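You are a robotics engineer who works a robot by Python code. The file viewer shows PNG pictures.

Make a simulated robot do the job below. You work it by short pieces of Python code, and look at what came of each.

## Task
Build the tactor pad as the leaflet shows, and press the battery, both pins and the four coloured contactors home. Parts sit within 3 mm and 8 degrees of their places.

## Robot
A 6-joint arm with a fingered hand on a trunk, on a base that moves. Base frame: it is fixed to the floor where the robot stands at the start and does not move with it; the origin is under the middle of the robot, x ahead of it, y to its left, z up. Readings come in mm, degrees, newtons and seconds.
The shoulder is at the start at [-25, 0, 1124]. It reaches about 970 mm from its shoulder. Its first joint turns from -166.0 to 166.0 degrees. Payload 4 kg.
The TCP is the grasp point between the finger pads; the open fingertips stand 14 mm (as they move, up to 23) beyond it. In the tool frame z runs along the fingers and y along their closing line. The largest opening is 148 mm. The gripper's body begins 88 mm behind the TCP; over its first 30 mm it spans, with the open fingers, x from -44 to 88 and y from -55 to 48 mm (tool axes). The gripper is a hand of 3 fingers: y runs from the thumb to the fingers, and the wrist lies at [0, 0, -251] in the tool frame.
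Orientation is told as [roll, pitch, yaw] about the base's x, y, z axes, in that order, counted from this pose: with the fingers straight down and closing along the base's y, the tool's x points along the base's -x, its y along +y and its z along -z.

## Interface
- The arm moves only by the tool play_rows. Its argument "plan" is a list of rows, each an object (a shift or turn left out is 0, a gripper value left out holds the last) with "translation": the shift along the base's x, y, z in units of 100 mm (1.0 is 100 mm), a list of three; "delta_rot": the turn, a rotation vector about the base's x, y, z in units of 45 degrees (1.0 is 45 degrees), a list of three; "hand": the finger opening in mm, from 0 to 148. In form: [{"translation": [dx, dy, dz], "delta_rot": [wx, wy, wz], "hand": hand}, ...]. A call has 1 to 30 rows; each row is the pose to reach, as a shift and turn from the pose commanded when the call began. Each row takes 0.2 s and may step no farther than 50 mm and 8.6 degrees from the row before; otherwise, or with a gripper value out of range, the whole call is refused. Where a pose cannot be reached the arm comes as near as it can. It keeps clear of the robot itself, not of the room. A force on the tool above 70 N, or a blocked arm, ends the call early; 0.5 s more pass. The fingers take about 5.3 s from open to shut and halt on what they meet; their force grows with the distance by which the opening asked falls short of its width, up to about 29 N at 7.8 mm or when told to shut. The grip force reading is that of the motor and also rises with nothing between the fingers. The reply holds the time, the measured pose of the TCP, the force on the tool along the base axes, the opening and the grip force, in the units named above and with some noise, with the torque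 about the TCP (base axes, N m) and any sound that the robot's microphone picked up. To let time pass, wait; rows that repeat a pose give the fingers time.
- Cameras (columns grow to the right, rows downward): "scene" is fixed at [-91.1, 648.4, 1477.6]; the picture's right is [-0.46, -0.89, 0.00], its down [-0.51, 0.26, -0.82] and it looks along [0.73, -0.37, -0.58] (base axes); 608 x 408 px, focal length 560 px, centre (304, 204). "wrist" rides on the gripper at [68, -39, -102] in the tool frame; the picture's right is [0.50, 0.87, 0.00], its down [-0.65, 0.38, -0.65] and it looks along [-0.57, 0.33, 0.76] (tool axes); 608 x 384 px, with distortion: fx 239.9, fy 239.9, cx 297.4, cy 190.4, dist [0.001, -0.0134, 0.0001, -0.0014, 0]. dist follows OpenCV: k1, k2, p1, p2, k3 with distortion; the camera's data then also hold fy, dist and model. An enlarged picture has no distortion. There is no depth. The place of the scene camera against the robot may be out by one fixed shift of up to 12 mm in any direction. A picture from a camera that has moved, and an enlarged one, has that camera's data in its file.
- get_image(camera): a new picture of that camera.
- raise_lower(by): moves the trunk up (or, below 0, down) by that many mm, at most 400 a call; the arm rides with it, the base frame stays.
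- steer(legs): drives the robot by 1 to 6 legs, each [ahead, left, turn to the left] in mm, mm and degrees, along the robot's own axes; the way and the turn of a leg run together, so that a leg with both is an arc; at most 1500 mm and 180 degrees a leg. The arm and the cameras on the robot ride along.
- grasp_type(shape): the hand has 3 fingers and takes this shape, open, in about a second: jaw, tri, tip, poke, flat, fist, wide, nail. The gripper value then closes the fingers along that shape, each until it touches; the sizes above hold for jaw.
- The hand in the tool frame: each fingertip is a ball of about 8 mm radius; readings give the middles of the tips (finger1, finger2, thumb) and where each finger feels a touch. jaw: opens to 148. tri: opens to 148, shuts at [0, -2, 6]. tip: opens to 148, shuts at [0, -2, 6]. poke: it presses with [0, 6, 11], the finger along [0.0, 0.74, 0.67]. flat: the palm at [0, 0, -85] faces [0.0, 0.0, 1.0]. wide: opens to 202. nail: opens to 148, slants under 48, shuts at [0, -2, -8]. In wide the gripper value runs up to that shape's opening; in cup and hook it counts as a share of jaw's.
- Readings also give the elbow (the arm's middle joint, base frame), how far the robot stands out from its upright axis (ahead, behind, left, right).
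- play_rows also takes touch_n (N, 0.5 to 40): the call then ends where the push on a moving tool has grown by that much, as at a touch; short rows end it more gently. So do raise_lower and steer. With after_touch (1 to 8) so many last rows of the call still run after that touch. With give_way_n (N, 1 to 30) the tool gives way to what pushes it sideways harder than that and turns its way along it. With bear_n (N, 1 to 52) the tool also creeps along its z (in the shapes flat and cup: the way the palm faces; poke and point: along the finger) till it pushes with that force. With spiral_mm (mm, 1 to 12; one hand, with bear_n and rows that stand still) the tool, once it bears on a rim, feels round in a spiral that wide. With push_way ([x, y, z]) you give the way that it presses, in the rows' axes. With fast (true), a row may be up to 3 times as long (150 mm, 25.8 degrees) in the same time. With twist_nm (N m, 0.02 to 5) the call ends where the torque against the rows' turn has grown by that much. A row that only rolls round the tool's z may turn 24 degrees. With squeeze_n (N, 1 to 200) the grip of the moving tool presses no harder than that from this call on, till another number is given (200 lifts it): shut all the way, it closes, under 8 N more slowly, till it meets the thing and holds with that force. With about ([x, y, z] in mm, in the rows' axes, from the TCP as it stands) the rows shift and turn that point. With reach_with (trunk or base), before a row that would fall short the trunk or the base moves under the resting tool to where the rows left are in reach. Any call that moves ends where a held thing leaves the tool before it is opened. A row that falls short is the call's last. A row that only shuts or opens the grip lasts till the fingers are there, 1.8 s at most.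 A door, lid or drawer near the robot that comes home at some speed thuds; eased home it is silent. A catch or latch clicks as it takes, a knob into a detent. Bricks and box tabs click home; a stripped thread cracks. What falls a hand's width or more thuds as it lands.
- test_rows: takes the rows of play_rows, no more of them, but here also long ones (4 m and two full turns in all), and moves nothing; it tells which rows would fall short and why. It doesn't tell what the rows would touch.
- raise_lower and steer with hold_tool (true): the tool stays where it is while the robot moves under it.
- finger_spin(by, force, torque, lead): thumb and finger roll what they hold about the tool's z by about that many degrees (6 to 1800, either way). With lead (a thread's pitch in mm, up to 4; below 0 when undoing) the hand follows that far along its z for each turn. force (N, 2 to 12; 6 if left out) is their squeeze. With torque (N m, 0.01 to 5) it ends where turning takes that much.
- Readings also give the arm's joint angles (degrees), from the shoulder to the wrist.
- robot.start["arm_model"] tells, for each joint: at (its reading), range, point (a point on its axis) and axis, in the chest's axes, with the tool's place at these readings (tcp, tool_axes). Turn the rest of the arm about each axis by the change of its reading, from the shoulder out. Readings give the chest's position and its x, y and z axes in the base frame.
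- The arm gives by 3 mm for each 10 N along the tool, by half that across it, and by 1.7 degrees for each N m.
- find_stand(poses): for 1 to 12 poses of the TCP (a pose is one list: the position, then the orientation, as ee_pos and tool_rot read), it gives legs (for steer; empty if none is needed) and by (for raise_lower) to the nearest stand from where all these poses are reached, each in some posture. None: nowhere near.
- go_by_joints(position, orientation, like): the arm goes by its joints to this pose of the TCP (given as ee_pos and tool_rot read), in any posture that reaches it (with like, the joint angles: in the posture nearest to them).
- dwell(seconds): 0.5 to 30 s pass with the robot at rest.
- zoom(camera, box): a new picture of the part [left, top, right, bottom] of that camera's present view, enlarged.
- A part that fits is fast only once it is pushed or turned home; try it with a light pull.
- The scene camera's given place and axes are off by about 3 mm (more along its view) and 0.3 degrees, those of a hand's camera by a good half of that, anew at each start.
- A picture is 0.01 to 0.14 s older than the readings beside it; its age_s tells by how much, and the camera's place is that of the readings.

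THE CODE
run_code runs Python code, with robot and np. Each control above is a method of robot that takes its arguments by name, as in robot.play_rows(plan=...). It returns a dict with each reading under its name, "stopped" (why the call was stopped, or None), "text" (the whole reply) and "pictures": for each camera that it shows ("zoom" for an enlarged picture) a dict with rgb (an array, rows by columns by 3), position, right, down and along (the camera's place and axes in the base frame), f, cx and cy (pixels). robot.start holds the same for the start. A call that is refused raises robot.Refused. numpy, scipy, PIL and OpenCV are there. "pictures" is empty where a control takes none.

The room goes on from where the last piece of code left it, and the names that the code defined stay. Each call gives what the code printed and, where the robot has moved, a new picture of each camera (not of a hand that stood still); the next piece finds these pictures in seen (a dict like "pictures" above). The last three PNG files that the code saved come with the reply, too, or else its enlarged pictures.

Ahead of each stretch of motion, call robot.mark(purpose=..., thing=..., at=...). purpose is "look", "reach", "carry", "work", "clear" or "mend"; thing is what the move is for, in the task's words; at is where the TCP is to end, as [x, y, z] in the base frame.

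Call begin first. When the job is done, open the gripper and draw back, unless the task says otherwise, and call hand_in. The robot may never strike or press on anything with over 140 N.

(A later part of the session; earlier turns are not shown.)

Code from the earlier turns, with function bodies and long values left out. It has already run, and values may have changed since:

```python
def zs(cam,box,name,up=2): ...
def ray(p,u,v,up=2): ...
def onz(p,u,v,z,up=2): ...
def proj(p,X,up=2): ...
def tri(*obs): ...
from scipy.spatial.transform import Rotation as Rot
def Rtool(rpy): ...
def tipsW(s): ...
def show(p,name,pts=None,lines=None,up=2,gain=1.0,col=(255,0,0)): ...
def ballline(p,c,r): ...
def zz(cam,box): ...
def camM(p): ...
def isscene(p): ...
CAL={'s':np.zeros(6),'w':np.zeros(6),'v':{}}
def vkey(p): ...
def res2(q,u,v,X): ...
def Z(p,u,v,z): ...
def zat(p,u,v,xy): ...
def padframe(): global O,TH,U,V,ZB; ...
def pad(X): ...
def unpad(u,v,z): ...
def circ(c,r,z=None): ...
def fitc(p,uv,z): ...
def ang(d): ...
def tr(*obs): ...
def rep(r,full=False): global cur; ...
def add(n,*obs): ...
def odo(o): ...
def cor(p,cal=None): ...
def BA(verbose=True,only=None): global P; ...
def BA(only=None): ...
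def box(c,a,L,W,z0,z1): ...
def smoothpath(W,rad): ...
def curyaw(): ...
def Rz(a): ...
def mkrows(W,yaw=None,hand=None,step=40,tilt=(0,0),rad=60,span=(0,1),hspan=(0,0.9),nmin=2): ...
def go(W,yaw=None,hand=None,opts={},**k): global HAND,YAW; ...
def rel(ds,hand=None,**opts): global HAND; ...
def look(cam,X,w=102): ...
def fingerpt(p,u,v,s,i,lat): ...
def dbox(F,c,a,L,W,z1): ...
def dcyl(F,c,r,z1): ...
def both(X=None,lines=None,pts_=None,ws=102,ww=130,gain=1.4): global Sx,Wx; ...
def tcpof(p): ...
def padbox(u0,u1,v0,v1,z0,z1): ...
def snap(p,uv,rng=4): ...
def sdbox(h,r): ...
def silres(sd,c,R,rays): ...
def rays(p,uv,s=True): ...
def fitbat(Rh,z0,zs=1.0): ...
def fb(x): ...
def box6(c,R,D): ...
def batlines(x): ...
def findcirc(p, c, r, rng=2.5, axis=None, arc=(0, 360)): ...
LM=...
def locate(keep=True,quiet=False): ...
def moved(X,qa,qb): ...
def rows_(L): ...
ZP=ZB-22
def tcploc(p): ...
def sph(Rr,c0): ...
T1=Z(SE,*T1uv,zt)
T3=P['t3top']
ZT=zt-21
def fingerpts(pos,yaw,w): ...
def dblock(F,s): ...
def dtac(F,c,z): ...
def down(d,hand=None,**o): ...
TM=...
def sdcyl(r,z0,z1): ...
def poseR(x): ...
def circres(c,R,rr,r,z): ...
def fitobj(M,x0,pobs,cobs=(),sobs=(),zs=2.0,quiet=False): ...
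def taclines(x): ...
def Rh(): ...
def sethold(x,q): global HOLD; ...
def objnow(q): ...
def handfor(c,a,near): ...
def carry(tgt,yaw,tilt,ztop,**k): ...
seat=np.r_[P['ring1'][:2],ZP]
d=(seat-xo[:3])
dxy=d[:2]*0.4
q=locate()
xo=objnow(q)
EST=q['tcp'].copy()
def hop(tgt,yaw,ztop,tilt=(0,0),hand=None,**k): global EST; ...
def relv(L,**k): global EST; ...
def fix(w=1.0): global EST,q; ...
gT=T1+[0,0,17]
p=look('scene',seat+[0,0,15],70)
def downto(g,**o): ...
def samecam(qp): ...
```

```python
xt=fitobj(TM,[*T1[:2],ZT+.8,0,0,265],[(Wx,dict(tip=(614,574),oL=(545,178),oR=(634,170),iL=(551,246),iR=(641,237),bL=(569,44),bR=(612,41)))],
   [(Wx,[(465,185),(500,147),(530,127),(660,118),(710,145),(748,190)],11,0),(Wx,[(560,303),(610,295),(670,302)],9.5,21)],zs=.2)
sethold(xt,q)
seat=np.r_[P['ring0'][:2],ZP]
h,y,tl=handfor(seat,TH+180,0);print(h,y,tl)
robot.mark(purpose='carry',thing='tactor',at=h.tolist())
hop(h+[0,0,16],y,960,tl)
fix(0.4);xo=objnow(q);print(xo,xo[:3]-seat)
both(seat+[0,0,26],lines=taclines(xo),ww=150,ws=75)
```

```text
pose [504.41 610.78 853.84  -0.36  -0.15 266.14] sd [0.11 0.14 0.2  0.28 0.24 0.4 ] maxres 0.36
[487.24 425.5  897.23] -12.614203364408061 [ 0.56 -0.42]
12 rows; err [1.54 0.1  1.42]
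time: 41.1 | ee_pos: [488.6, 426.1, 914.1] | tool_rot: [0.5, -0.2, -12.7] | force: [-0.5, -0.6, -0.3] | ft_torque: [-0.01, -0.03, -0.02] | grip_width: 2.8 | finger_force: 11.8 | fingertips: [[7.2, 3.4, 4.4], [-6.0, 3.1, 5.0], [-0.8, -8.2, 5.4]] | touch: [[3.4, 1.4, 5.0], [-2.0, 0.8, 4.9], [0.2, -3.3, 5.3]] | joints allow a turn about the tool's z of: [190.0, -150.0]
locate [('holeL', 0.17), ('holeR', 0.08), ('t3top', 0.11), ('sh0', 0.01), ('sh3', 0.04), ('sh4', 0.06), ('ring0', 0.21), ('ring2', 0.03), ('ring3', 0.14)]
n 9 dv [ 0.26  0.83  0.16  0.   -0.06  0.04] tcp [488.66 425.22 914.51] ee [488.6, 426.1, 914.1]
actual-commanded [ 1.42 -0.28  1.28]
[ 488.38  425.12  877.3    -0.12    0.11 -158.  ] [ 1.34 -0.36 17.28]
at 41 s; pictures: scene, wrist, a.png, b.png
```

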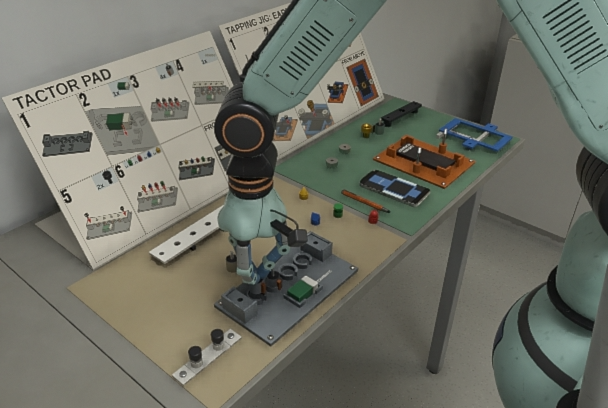

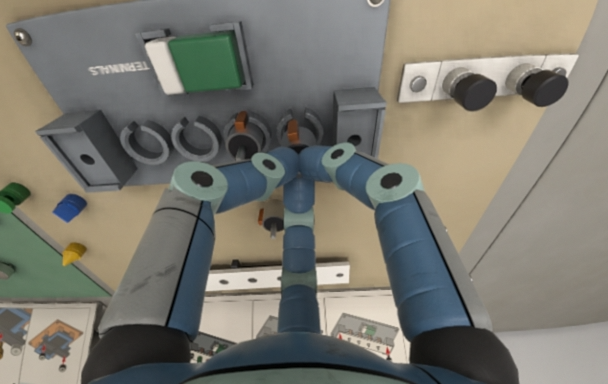

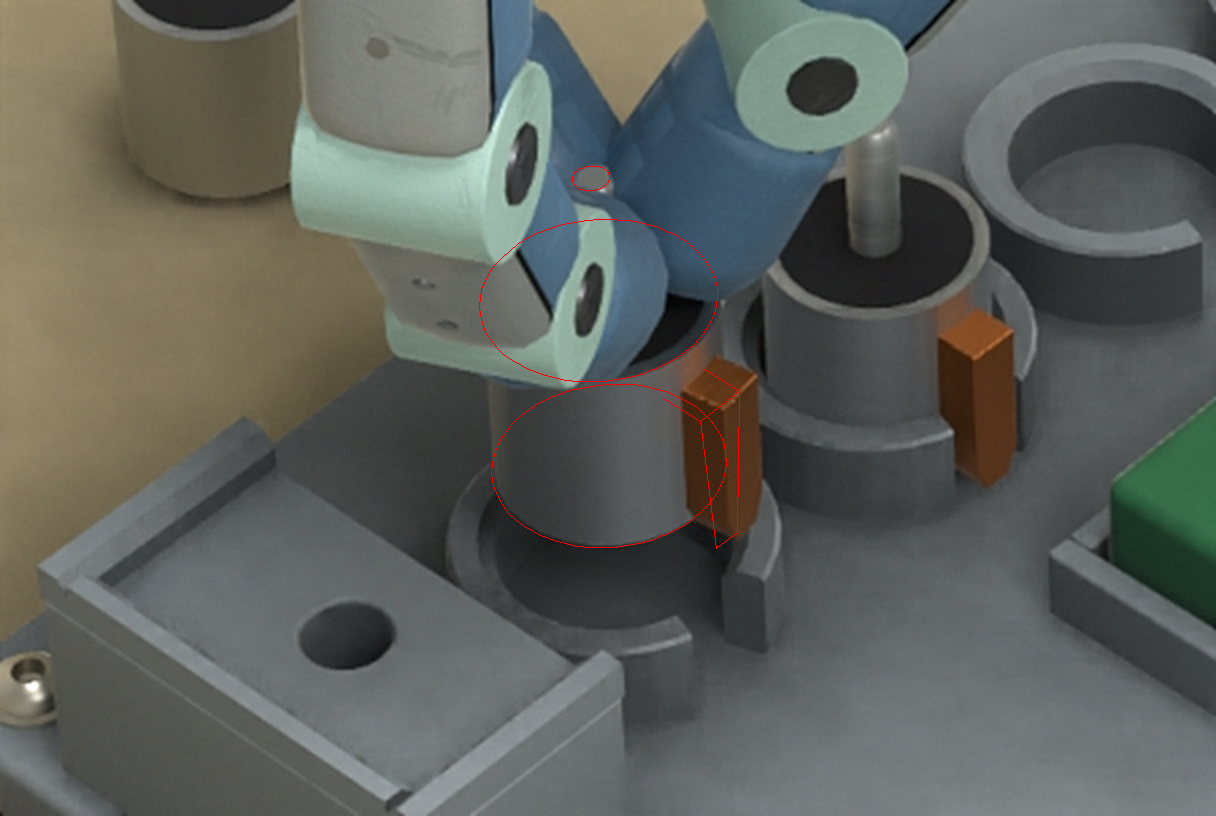

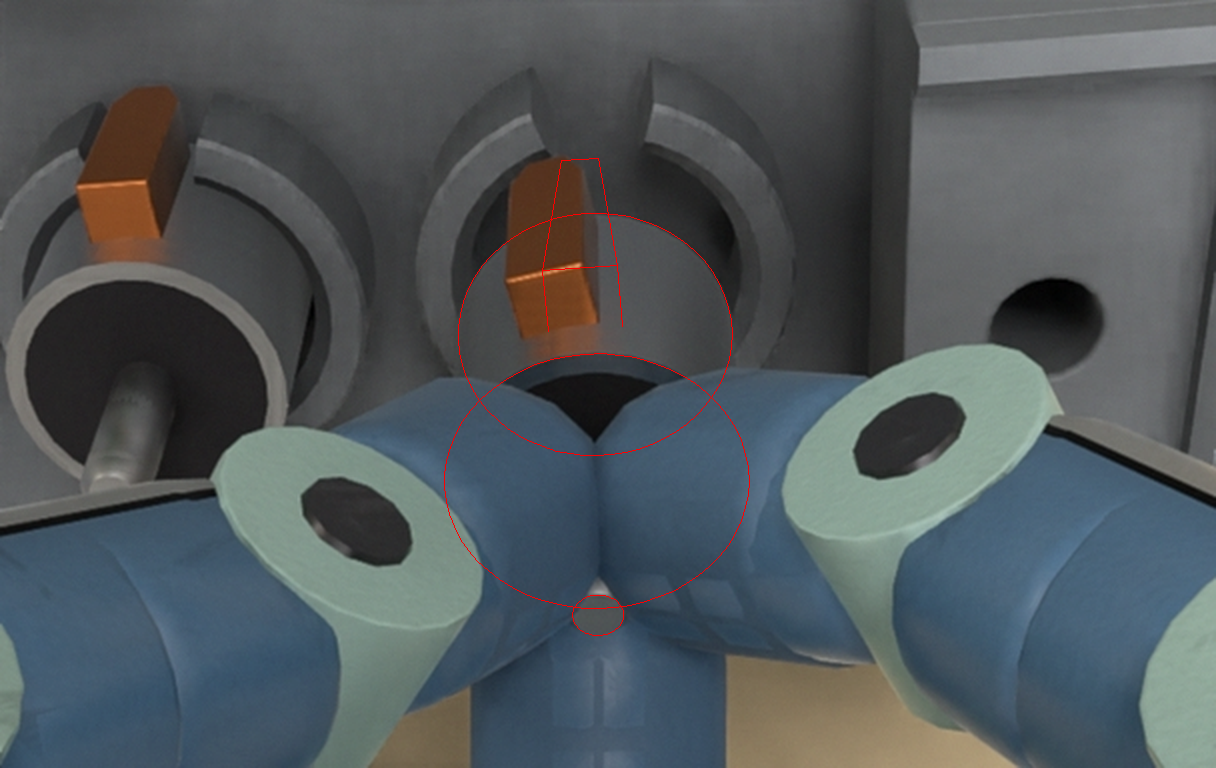

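```python
xt=fitobj(TM,xo,[(Sx,dict(tip=(591,178),oL=(757,375),oR=(723,406),iL=(720,357),iR=(682,388))),(Wx,dict(tip=(598,616),oL=(506,279),oR=(581,264),iL=(522,339),iR=(599,323)))],
   [(Sx,[(510,510),(550,538),(600,546),(660,532)],11,0),(Wx,[(620,215),(680,238),(720,285),(470,285)],11,0),(Wx,[(560,380),(600,374),(650,382)],9.5,21)])
sethold(xt,q)
def tabangle(p,x):
    # best yaw of the orange tab by overlap with the model
    import cv2
    a=p['rgb'].astype(float);m=(a[...,0]>1.75*a[...,1]*0.95)&(a[...,0]>2.6*a[...,2]);qq=cor(p);best=[]
    Vx=np.array([[r_,s_*w_,z_] for r_ in (10.7,15.4) for s_ in (1,-1) for w_,z_ in ((2.6,17),(2.6,3),(1.4,0))])
    for da in np.arange(-20,20.1,.25):
        xx=x.copy();xx[5]+=da;uv=proj(qq,poseR(xx).apply(Vx)+x[:3],1)-.5;k=np.zeros(m.shape,np.uint8)
        cv2.fillConvexPoly(k,cv2.convexHull(np.round(uv*16).astype(np.int32)),1,shift=4);best.append(((m&(k>0)).sum()/k.sum(),da))
    b=np.array(best);top=b[b[:,0]>b[:,0].max()-.03];return float(top[:,1].mean()),round(float(b[:,0].max()),2)
print(tabangle(Wx,xo),tabangle(Wx,xt))
h,y,tl=handfor(seat,TH+180,0);print(h,y,tl)
d=h+[0,0,11.5]-EST;dy=y-curyaw()
relv([[*(d*.5),dy*.5],[*d,dy]]);YAW=y
fix(1.0);xo=objnow(q);print(xo,xo[:3]-seat)
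both(seat+[0,0,24],lines=taclines(xo),ww=150,ws=75);print(tabangle(Wx,xo))
```

```text
pose [ 488.25  424.96  877.69   -0.12   -0.22 -148.9 ] sd [0.11 0.11 0.13 0.27 0.26 0.37] maxres 0.54
(10.125, 0.59) (0.625, 0.59)
[487.61 425.57 896.84] -21.67623924196465 [ 0.55 -0.17]
time: 41.8 | ee_pos: [486.2, 425.5, 907.8] | tool_rot: [0.5, -0.4, -21.6] | force: [0.7, 0.2, -0.2] | ft_torque: [0.0, -0.02, 0.0] | grip_width: 2.8 | finger_force: 12.1 | fingertips: [[7.2, 3.4, 4.4], [-6.0, 3.1, 5.0], [-0.8, -8.2, 5.4]] | touch: [[3.4, 0.4, 4.8], [-2.4, 0.7, 5.2], [-1.1, -3.3, 5.2]] | joints allow a turn about the tool's z of: [180.0, -160.0]
locate [('holeL', 0.07), ('holeR', 0.01), ('sh0', 0.04), ('sh5', 0.08), ('sh1', 0.05), ('sh3', 0.35), ('sh4', 0.05), ('ring0', 0.34), ('ring3', 0.11)]
n 9 dv [-0.24 -0.24  0.68 -0.02  0.3  -0.38] tcp [487.03 424.83 908.57] ee [486.2, 425.5, 907.8]
actual-commanded [-0.57 -0.74  0.22]
[ 486.71  424.59  871.75   -0.23   -0.38 -157.8 ] [-0.33 -0.89 11.72]
(1.0, 0.42)
at 42 s; pictures: scene, wrist, a.png, b.png
```

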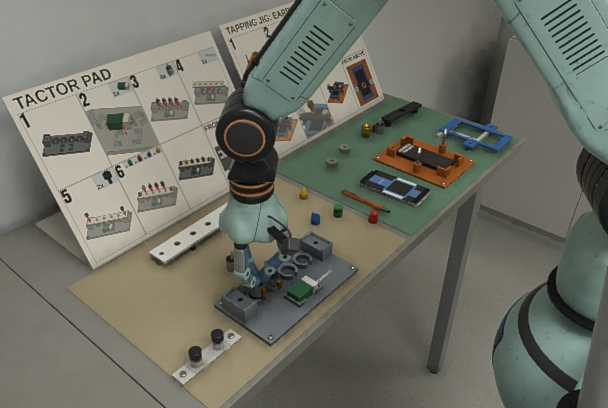

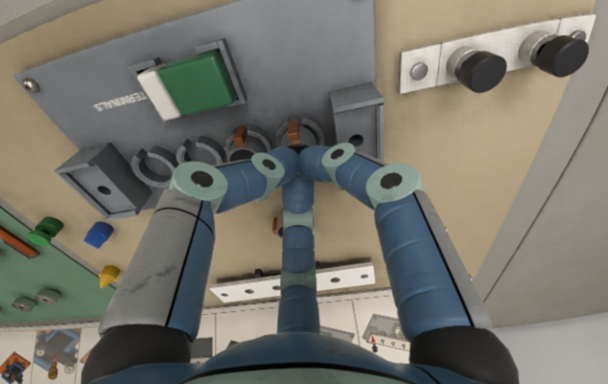

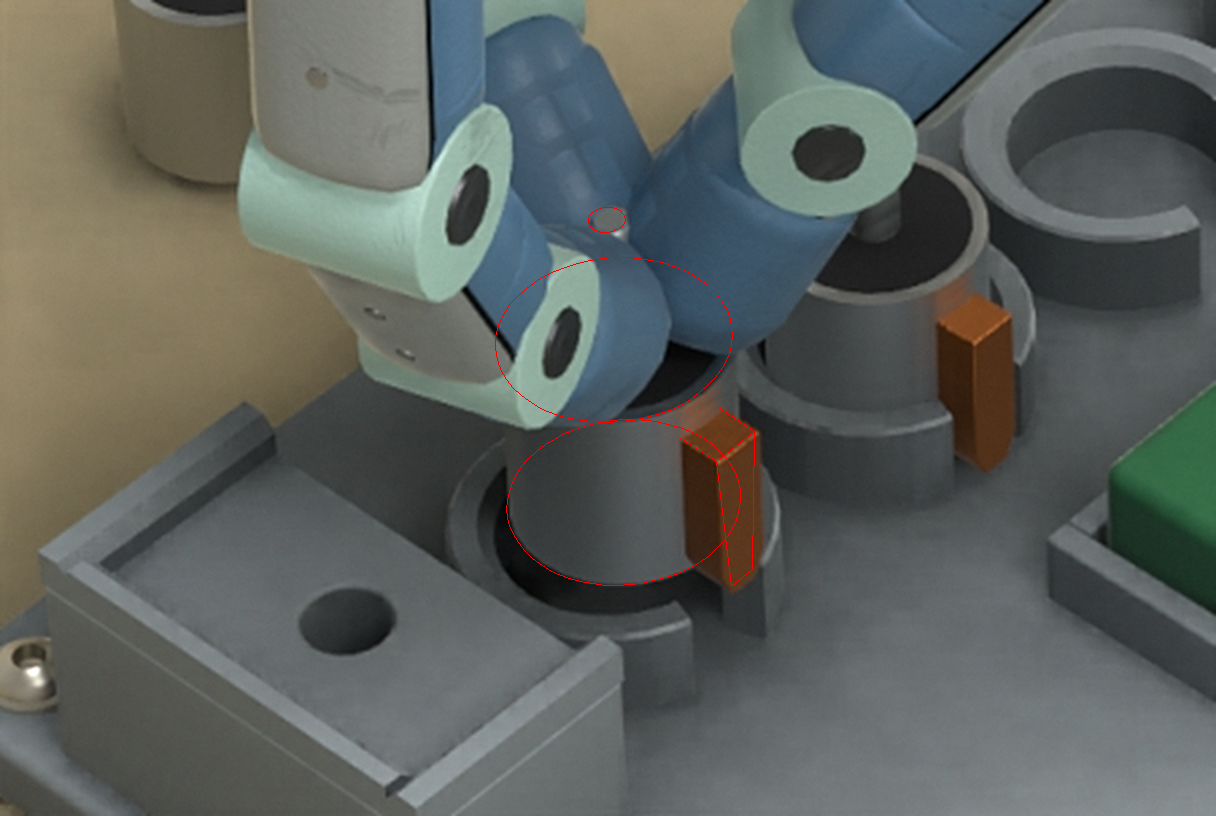

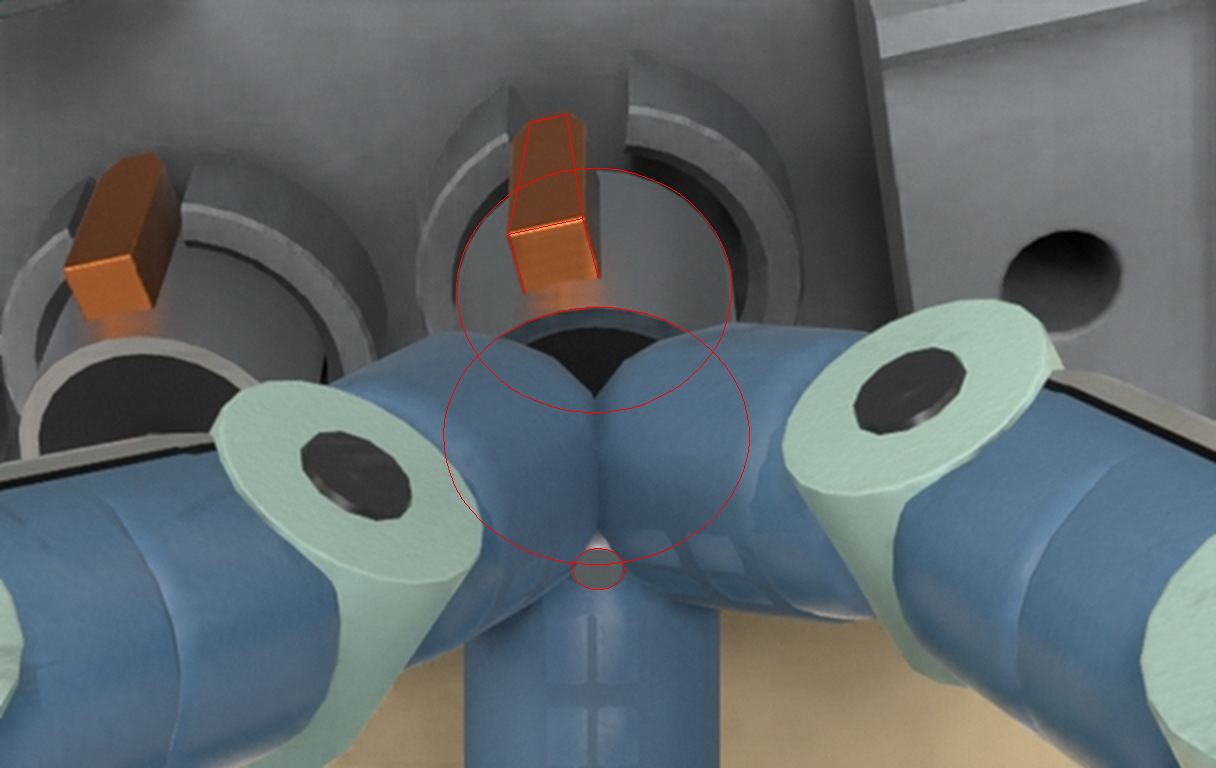

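```python
def insert(seat,xo,w=0.7,touch=4,extra=2.5,dyaw=0):
    d=(seat-xo[:3]);dxy=d[:2]*w;D=-d[2]+extra;n=int(np.ceil(D/2.2))
    return rel([[*dxy,-z_,dyaw] for z_ in np.linspace(D/n*.7,D,n)],touch_n=touch)
insert(seat,xo)
fix(1.0);xo=objnow(q);print(xo,xo[:3]-seat)
both(seat+[0,0,20],lines=taclines(np.r_[seat,0,0,TH+180]),ww=150,ws=75)
```

```text
time: 43.8 | ee_pos: [486.5, 426.3, 897.1] | tool_rot: [0.5, -0.4, -21.6] | force: [0.0, 0.7, 1.2] | ft_torque: [0.0, -0.03, -0.06] | grip_width: 3.2 | finger_force: 12.6 | fingertips: [[7.2, 3.4, 4.4], [-6.9, 3.3, 5.1], [-0.8, -8.2, 5.4]] | touch: [[2.1, 0.8, 4.7], [-1.7, 0.9, 4.7], [-0.3, -3.0, 5.2]] | joints allow a turn about the tool's z of: [180.0, -160.0] | stopped in row 7: the force on the tool changed by as much as was asked; the commanded pose now lies on the row's line, as far along as the tool got
locate [('holeR', 0.08), ('sh0', 0.02), ('sh5', 0.04), ('sh1', 0.09), ('sh3', 0.3), ('sh4', 0.09), ('ring3', 0.1)]
n 7 dv [ 0.48 -0.64 -0.27  0.01 -0.01  0.02] tcp [487.76 425.6  897.07] ee [486.5, 426.3, 897.1]
actual-commanded [  0.73   0.77 -11.5 ]
[ 487.44  425.36  860.25   -0.23   -0.38 -157.8 ] [ 0.4  -0.12  0.22]
at 44 s; pictures: scene, wrist, a.png, b.png
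```

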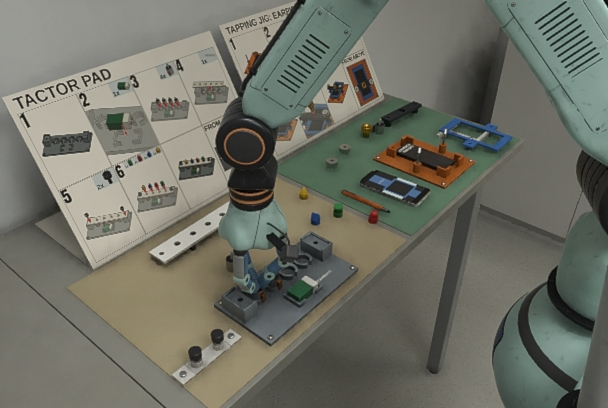

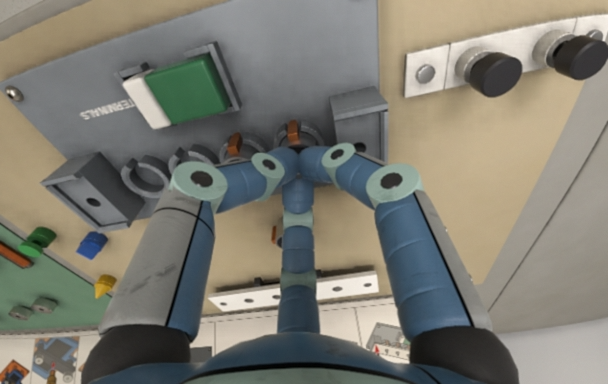

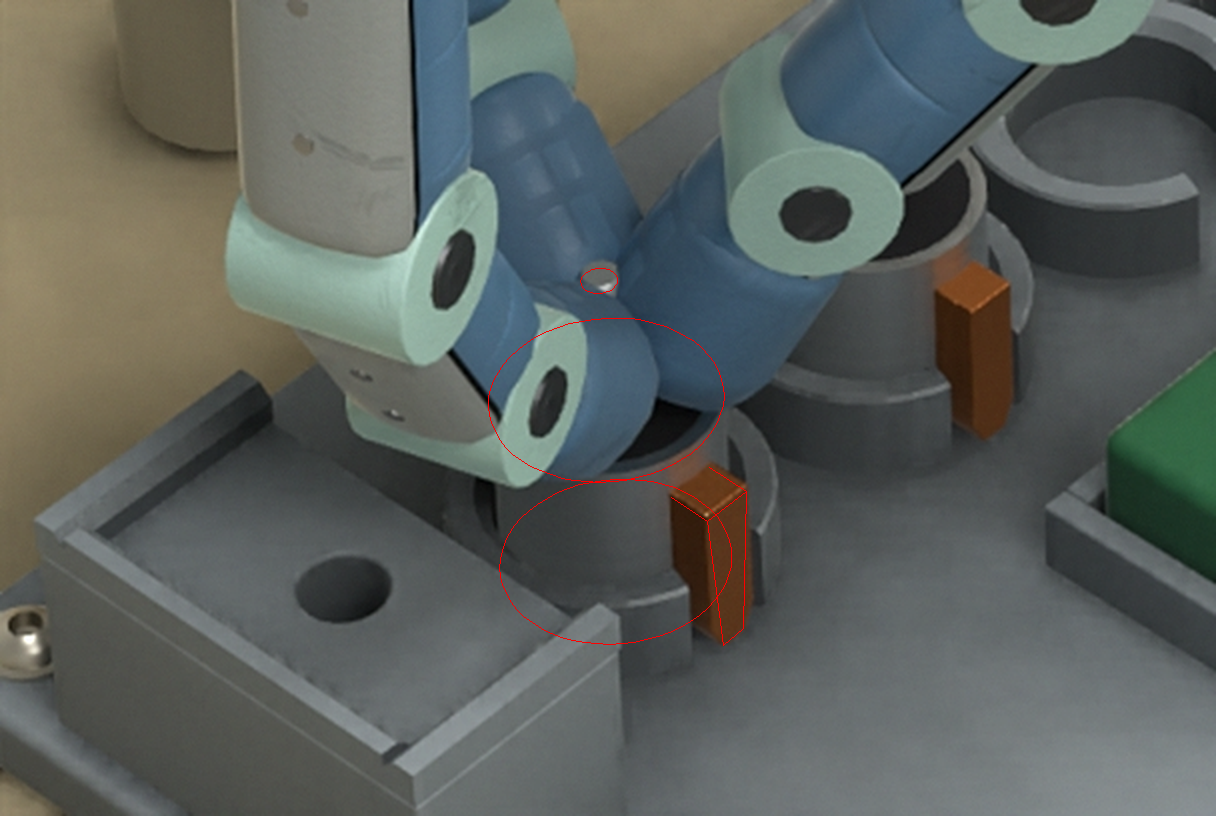

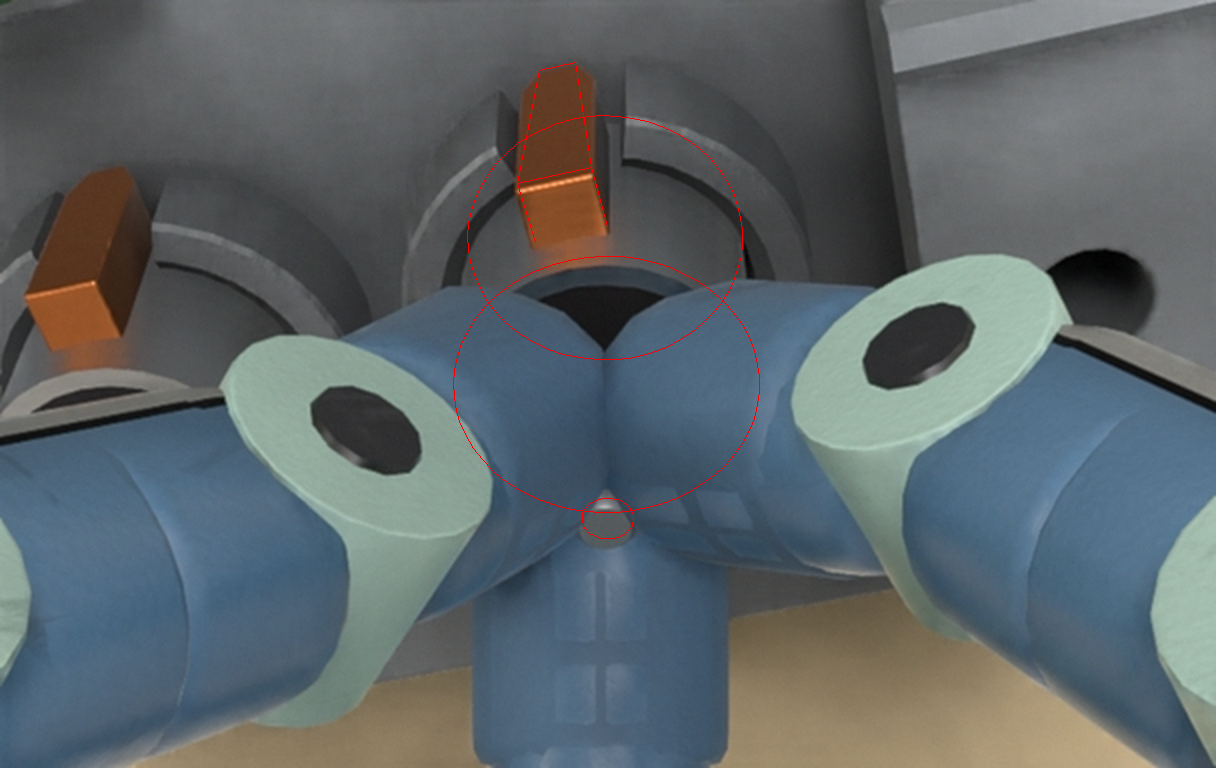

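```python
LM.pop('ring0')
robot.mark(purpose='clear',thing='tactor',at=(EST+[0,0,30]).tolist())
relv([[0,0,0]],hand=16)
gT=T3+[0,0,17]
robot.mark(purpose='reach',thing='tactor',at=gT.tolist())
hop(gT+[0,0,14],83,945,hand=20,hspan=(0.25,0.9),span=(0.2,0.95))
fix(0.4)
both(T3+[0,0,5],lines=taclines(np.r_[T3[:2],ZT,0,0,301]),ww=130,ws=70)
p=look('scene',seat+[0,0,15],70);show(cor(p),'c.png',None,taclines(np.r_[seat,0,0,TH+180]),gain=1.4)
```

```text
time: 44.9 | ee_pos: [487.0, 426.1, 896.2] | tool_rot: [0.5, -0.4, -21.6] | force: [0.3, 1.1, 0.4] | mean force: [-0.1, 0.23, 0.84] | ft_torque: [-0.02, 0.0, 0.03] | grip_width: 16.0 | finger_force: 0.1 | fingertips: [[13.5, 6.9, 5.9], [-13.7, 7.6, 5.1], [0.1, -16.2, 5.6]] | joints allow a turn about the tool's z of: [180.0, -160.0]
20 rows; err [0.7  0.83 2.75]
time: 49.1 | ee_pos: [575.5, 431.6, 906.9] | tool_rot: [-0.2, 0.0, 83.4] | force: [0.3, 0.4, 0.3] | ft_torque: [0.0, 0.0, 0.02] | grip_width: 19.0 | finger_force: 0.0 | fingertips: [[15.8, 8.9, 5.7], [-16.0, 9.2, 5.8], [0.3, -17.8, 6.2]] | joints allow a turn about the tool's z of: [290.0, -40.0]
locate [('t3top', 0.08), ('sh2', 0.03), ('sh3', 0.03), ('ring2', 0.11)]
n 4 dv [ 1.3   0.51 -1.48  0.02  0.02  0.07] tcp [574.99 431.07 906.35] ee [575.5, 431.6, 906.9]
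actual-commanded [-0.57  0.8   1.33]
at 49 s; pictures: scene, wrist, a.png, b.png, c.png
```

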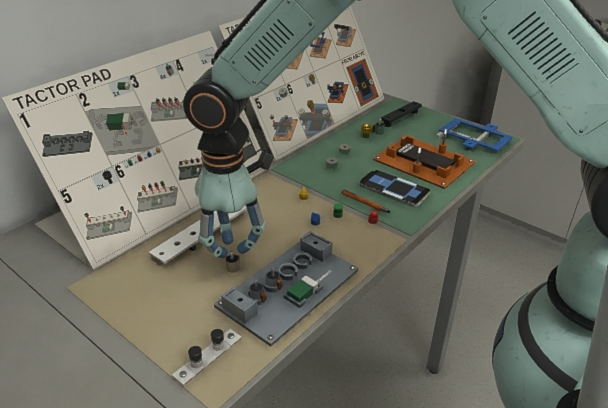

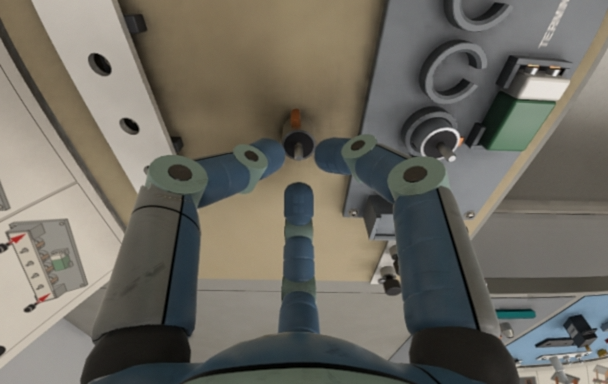

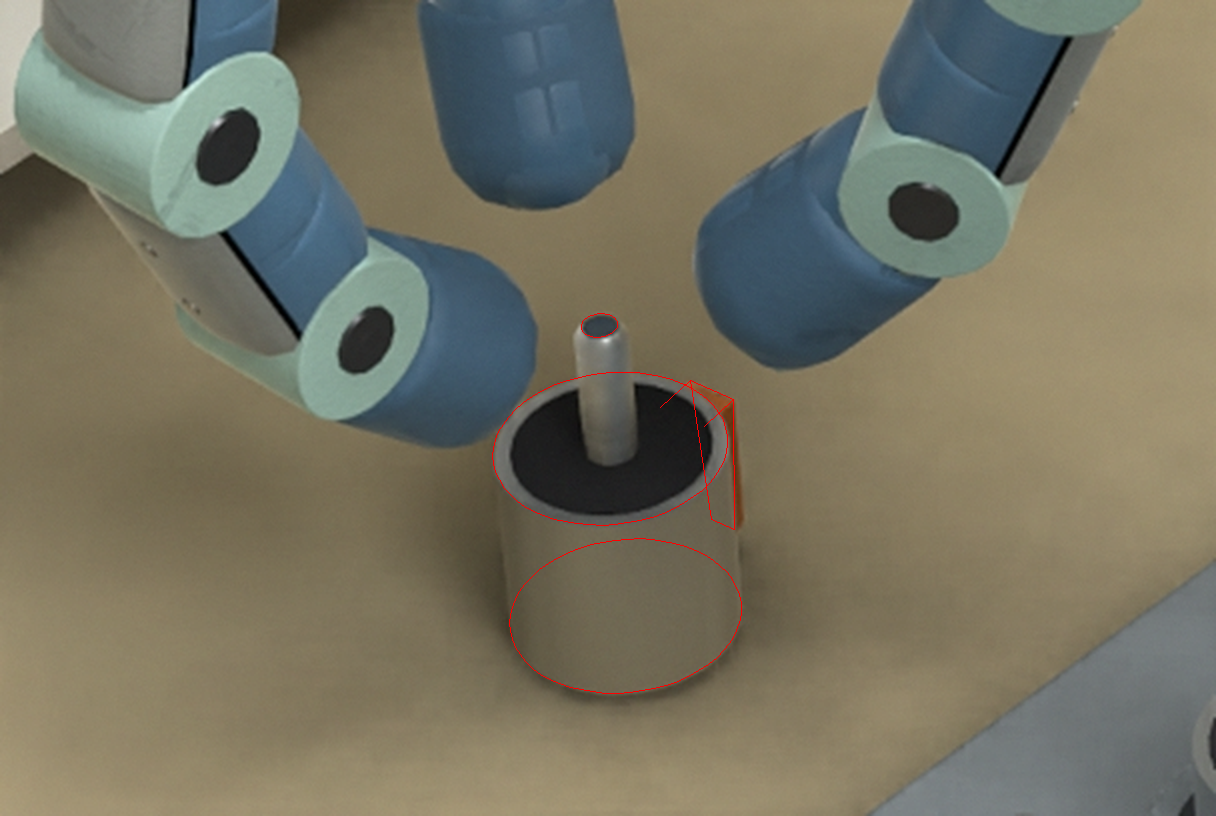

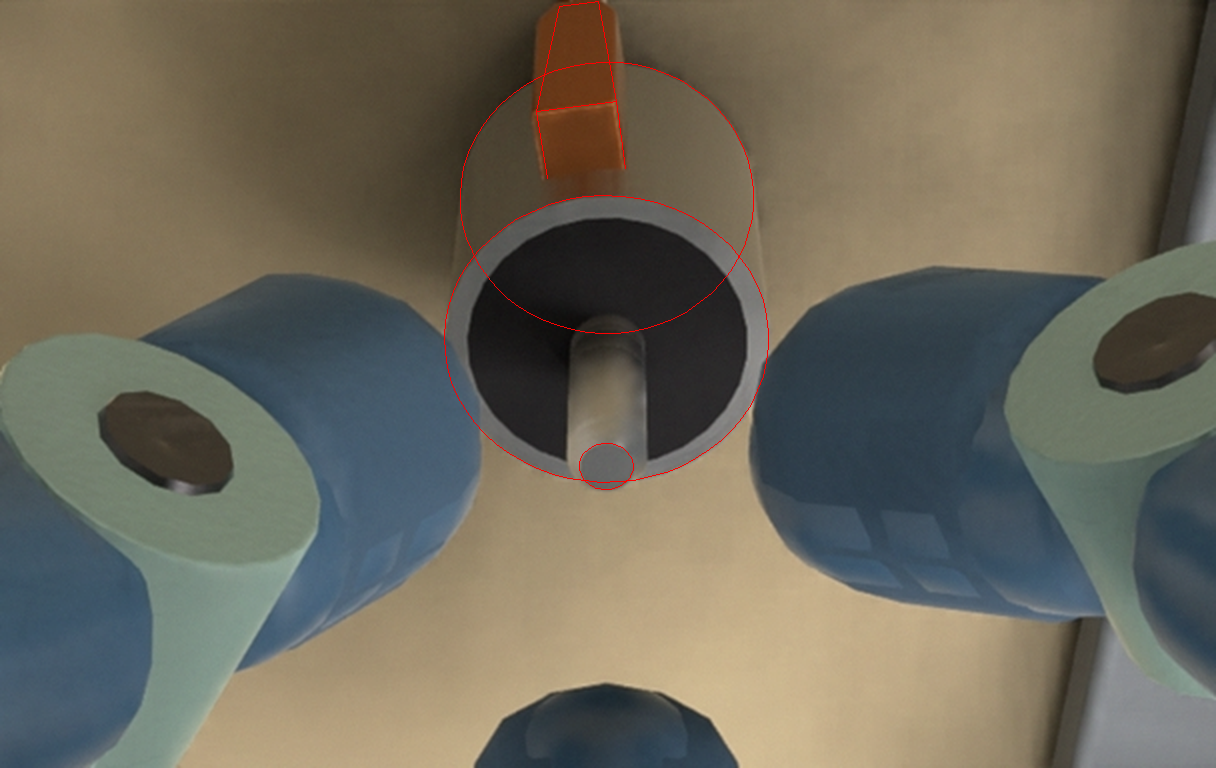

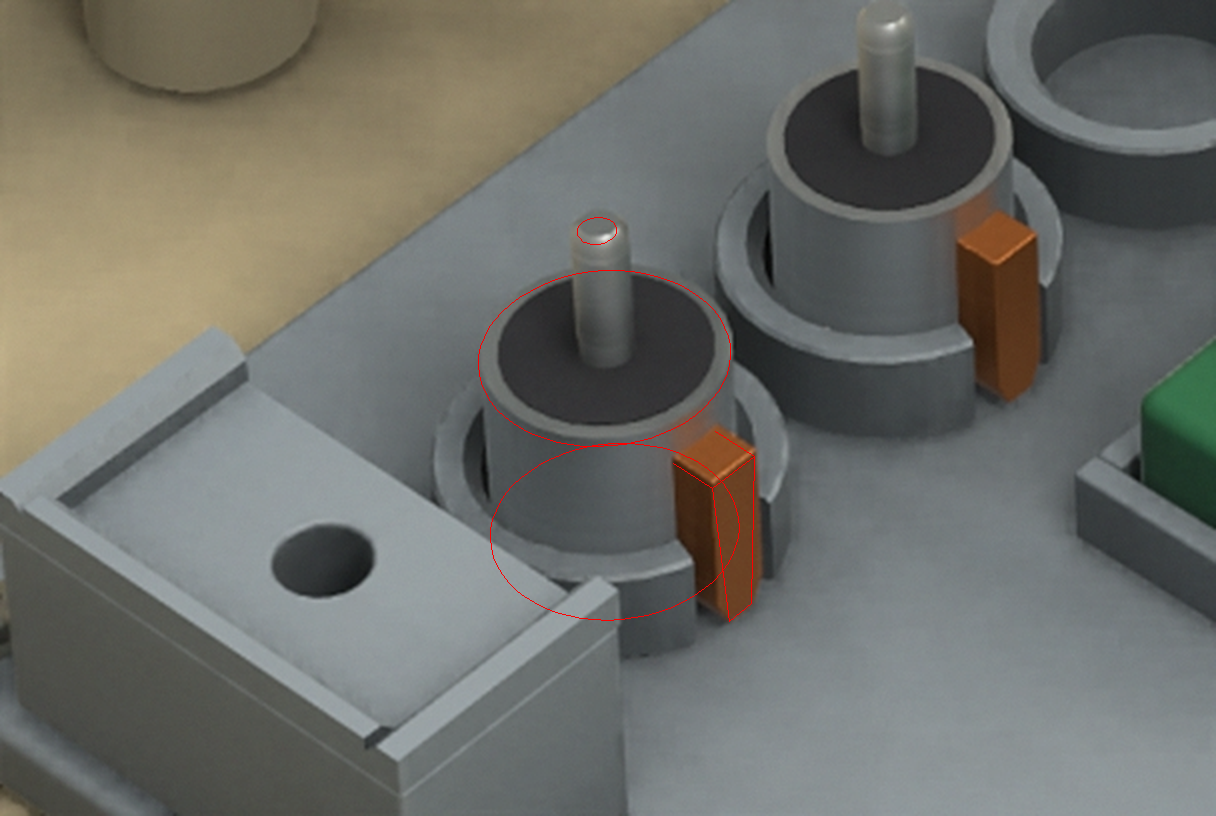

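```python
def quickhold(a0):
    # wrist picture only: shaft tip and tab angle of the held tactor
    x=np.r_[q['tcp']+Rh().apply([0,0,-37]),0,0,a0];p=look('wrist',x[:3]+[0,0,18],130)
    uv,fr,sc=findcirc(p,x[:3]+[0,0,36],1.75,1.6);tip=Z(p,*uv,x[2]+36)
    if fr>.6: x[:2]=tip[:2]
    da,s_=tabangle(p,x);x[5]+=da-0.7;print('held',x,x[:3]-q['tcp'],fr,s_);sethold(x,q);show(cor(p),'c.png',None,taclines(x),gain=1.4);return s_
downto(gT);fix(1.0)
assert np.linalg.norm((q['tcp']-gT)[:2])<1.5
r=relv([[0,0,0]],hand=0,squeeze_n=12);samecam(q);LM.pop('t3top')
assert quickhold(301)>.3 and r['finger_force']>8
seat=np.r_[P['ring2'][:2],ZP+.3]
h,y,tl=handfor(seat,TH+180,0);print(h,y,tl)
robot.mark(purpose='carry',thing='tactor',at=h.tolist())
hop(h+[0,0,16],y,958,tl,span=(0.08,0.92))
fix(0.4);xo=objnow(q);print(xo,xo[:3]-seat)
both(seat+[0,0,26],lines=taclines(xo),ww=150,ws=75);print(tabangle(Wx,xo))
```

```text
time: 50.3 | ee_pos: [575.5, 431.7, 889.5] | tool_rot: [-0.2, 0.1, 83.4] | force: [-0.2, -1.1, -0.1] | ft_torque: [0.01, -0.03, -0.02] | grip_width: 19.0 | finger_force: 0.0 | fingertips: [[15.8, 8.9, 5.7], [-16.0, 9.2, 5.8], [0.3, -17.8, 6.2]] | joints allow a turn about the tool's z of: [290.0, -50.0]
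locate [('sh2', 0.02), ('sh3', 0.04), ('ring2', 0.06)]
n 3 dv [ 0.76  0.57 -0.38  0.01 -0.    0.05] tcp [575.9  430.33 890.84] ee [575.5, 431.7, 889.5]
actual-commanded [ 0.33  0.06 -0.17]
time: 51.5 | ee_pos: [575.5, 431.7, 889.3] | tool_rot: [-0.2, 0.1, 83.4] | force: [-0.9, 1.1, -0.6] | mean force: [-0.22, 0.08, 0.27] | ft_torque: [-0.02, 0.02, -0.04] | grip_width: 1.2 | finger_force: 12.4 | fingertips: [[6.3, 4.1, 6.5], [-7.5, 4.6, 6.1], [0.4, -7.5, 5.1]] | touch: [[2.2, 1.6, 6.8], [-2.1, 1.5, 6.4], [0.0, -2.6, 5.8]] | joints allow a turn about the tool's z of: [290.0, -50.0]
held [575.62 430.61 853.84   0.     0.   307.8 ] [ -0.28   0.28 -37.  ] 1.0 0.86
[513.68 358.8  897.33] -22.27495947654605 [-0.15  0.17]
18 rows; err [-0.99 -0.37 -0.68]
time: 55.4 | ee_pos: [512.3, 359.8, 911.1] | tool_rot: [-0.3, 0.2, -22.4] | force: [0.2, -0.1, -0.6] | ft_torque: [-0.02, -0.02, 0.0] | grip_width: 1.2 | finger_force: 11.5 | fingertips: [[6.3, 4.1, 6.5], [-7.5, 4.6, 6.1], [0.4, -7.5, 5.1]] | touch: [[1.9, 0.5, 5.7], [-2.2, 1.4, 5.6], [0.2, -1.5, 4.4]] | joints allow a turn about the tool's z of: [190.0, -150.0]
locate [('holeL', 0.09), ('sh2', 0.06), ('sh3', 0.04)]
n 3 dv [ 1.23 -0.17 -0.46 -0.01 -0.04  0.08] tcp [513.22 358.75 913.46] ee [512.3, 359.8, 911.1]
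actual-commanded [-0.46 -0.05  0.14]
[ 513.49  358.91  876.46   -0.05    0.13 -158.  ] [-0.55 -0.09 16.13]
(2.25, 0.76)
at 55 s; pictures: scene, wrist, c.png, a.png, b.png
```

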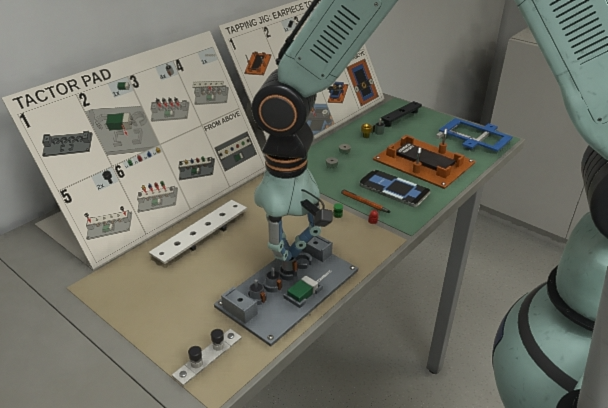

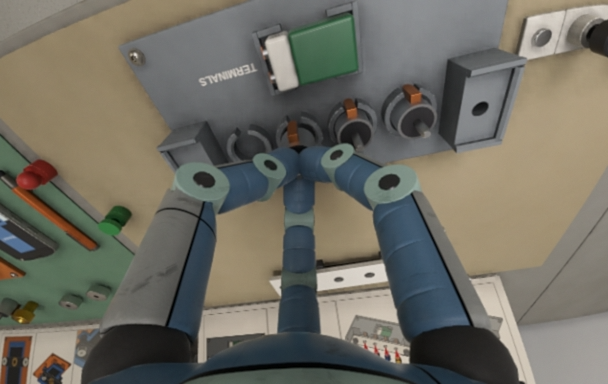

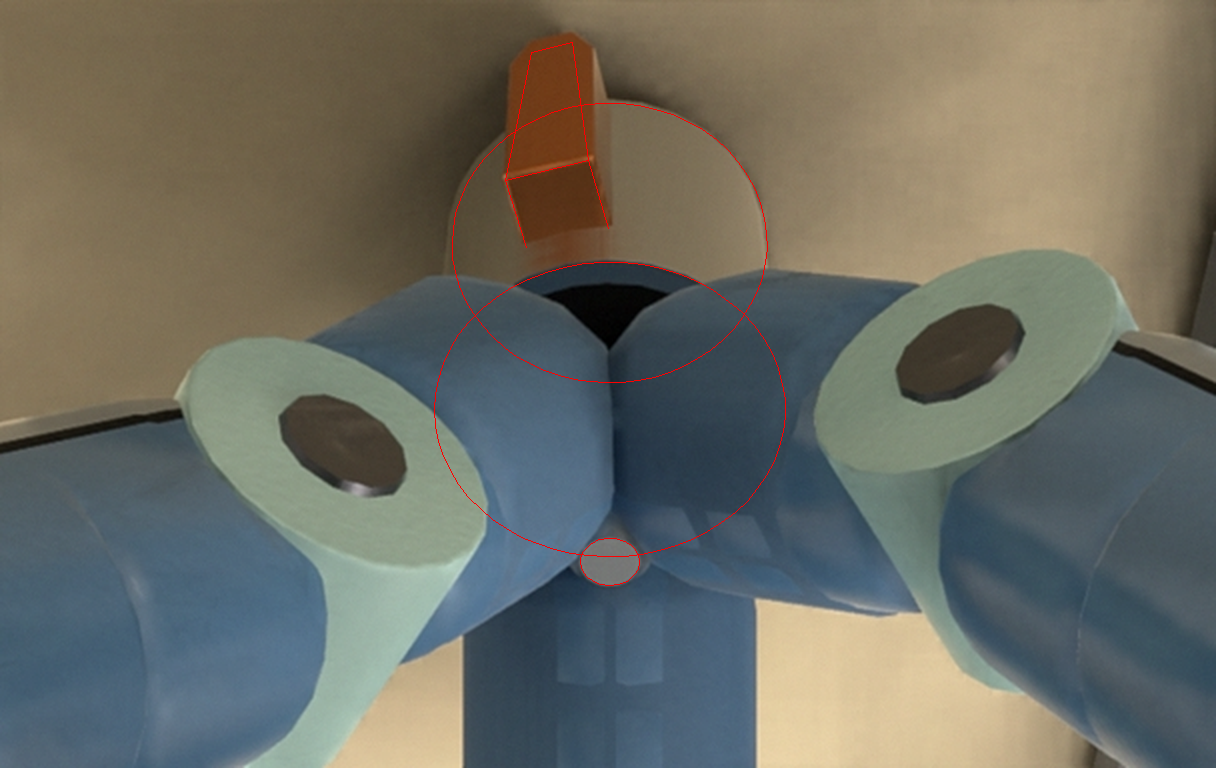

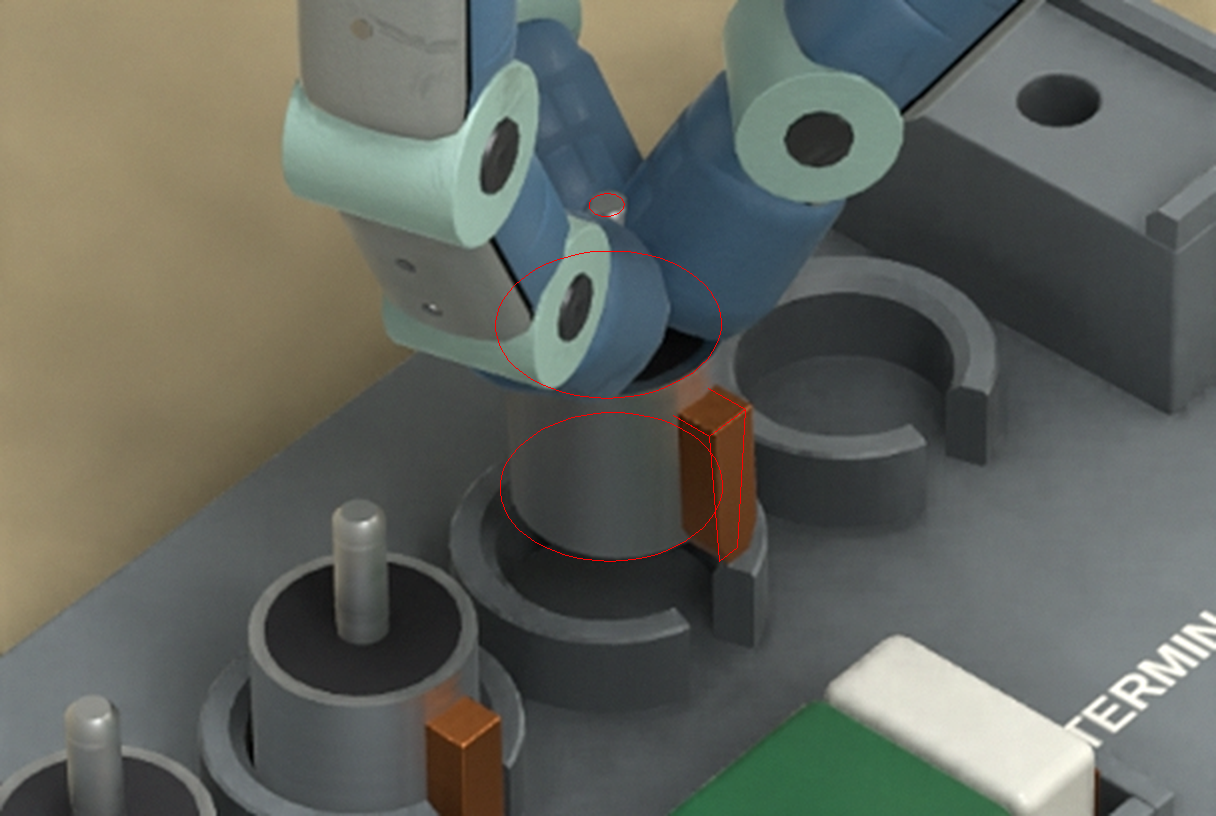

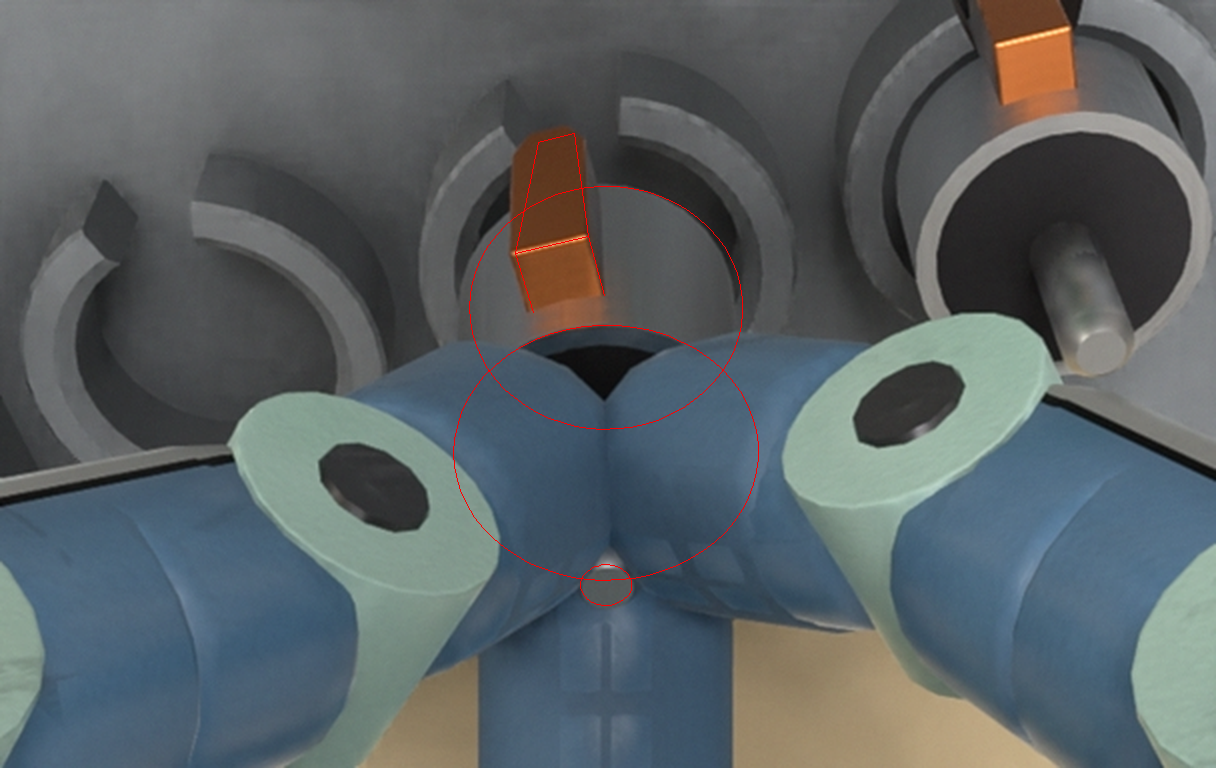

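```python
xo=fitobj(TM,xo,[(Sx,dict(tip=(607,204),oL=(751,405),oR=(716,433),iL=(716,387),iR=(680,414))),(Wx,dict(tip=(606,585),oL=(511,253),oR=(586,235),iL=(527,311),iR=(603,294)))],
   [(Sx,[(525,523),(560,547),(610,558),(665,547)],11,0),(Wx,[(620,185),(680,209),(720,255),(475,245)],11,0),(Wx,[(570,351),(605,346),(645,350)],9.5,21)],zs=.5)
sethold(xo,q);print(xo[:3]-seat)
insert(seat,xo,w=0.6,dyaw=TH-180-xo[5])
fix(1.0);xo=objnow(q);print(xo,xo[:3]-seat)
both(seat+[0,0,20],lines=taclines(np.r_[seat,0,0,TH+180]),ww=150,ws=75)
```

```text
pose [ 513.02  358.    876.99   -1.49    0.35 -158.57] sd [0.11 0.12 0.13 0.29 0.28 0.39] maxres 0.18
[-1.01 -1.   16.66]
time: 58.0 | ee_pos: [513.8, 361.0, 896.6] | tool_rot: [-0.2, 0.1, -21.9] | force: [0.4, -0.4, 0.8] | ft_torque: [-0.01, 0.01, 0.03] | grip_width: 1.6 | finger_force: 11.5 | fingertips: [[6.5, 3.0, 6.4], [-6.4, 3.6, 5.0], [0.4, -7.5, 5.1]] | touch: [[1.7, 1.2, 5.7], [-1.9, 0.1, 5.6], [0.1, -2.9, 4.2]] | joints allow a turn about the tool's z of: [190.0, -150.0] | stopped in row 9: the force on the tool changed by as much as was asked; the commanded pose now lies on the row's line, as far along as the tool got
locate [('holeL', 0.07), ('sh2', 0.07), ('sh3', 0.02)]
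n 3 dv [ 0.14 -0.12 -0.13  0.03 -0.09  0.07] tcp [513.94 359.21 897.  ] ee [513.8, 361.0, 896.6]
actual-commanded [  0.44   0.43 -16.38]
[ 513.83  358.49  860.53   -1.44    0.2  -158.1 ] [-0.2  -0.51  0.21]
at 58 s; pictures: scene, wrist, a.png, b.png
```

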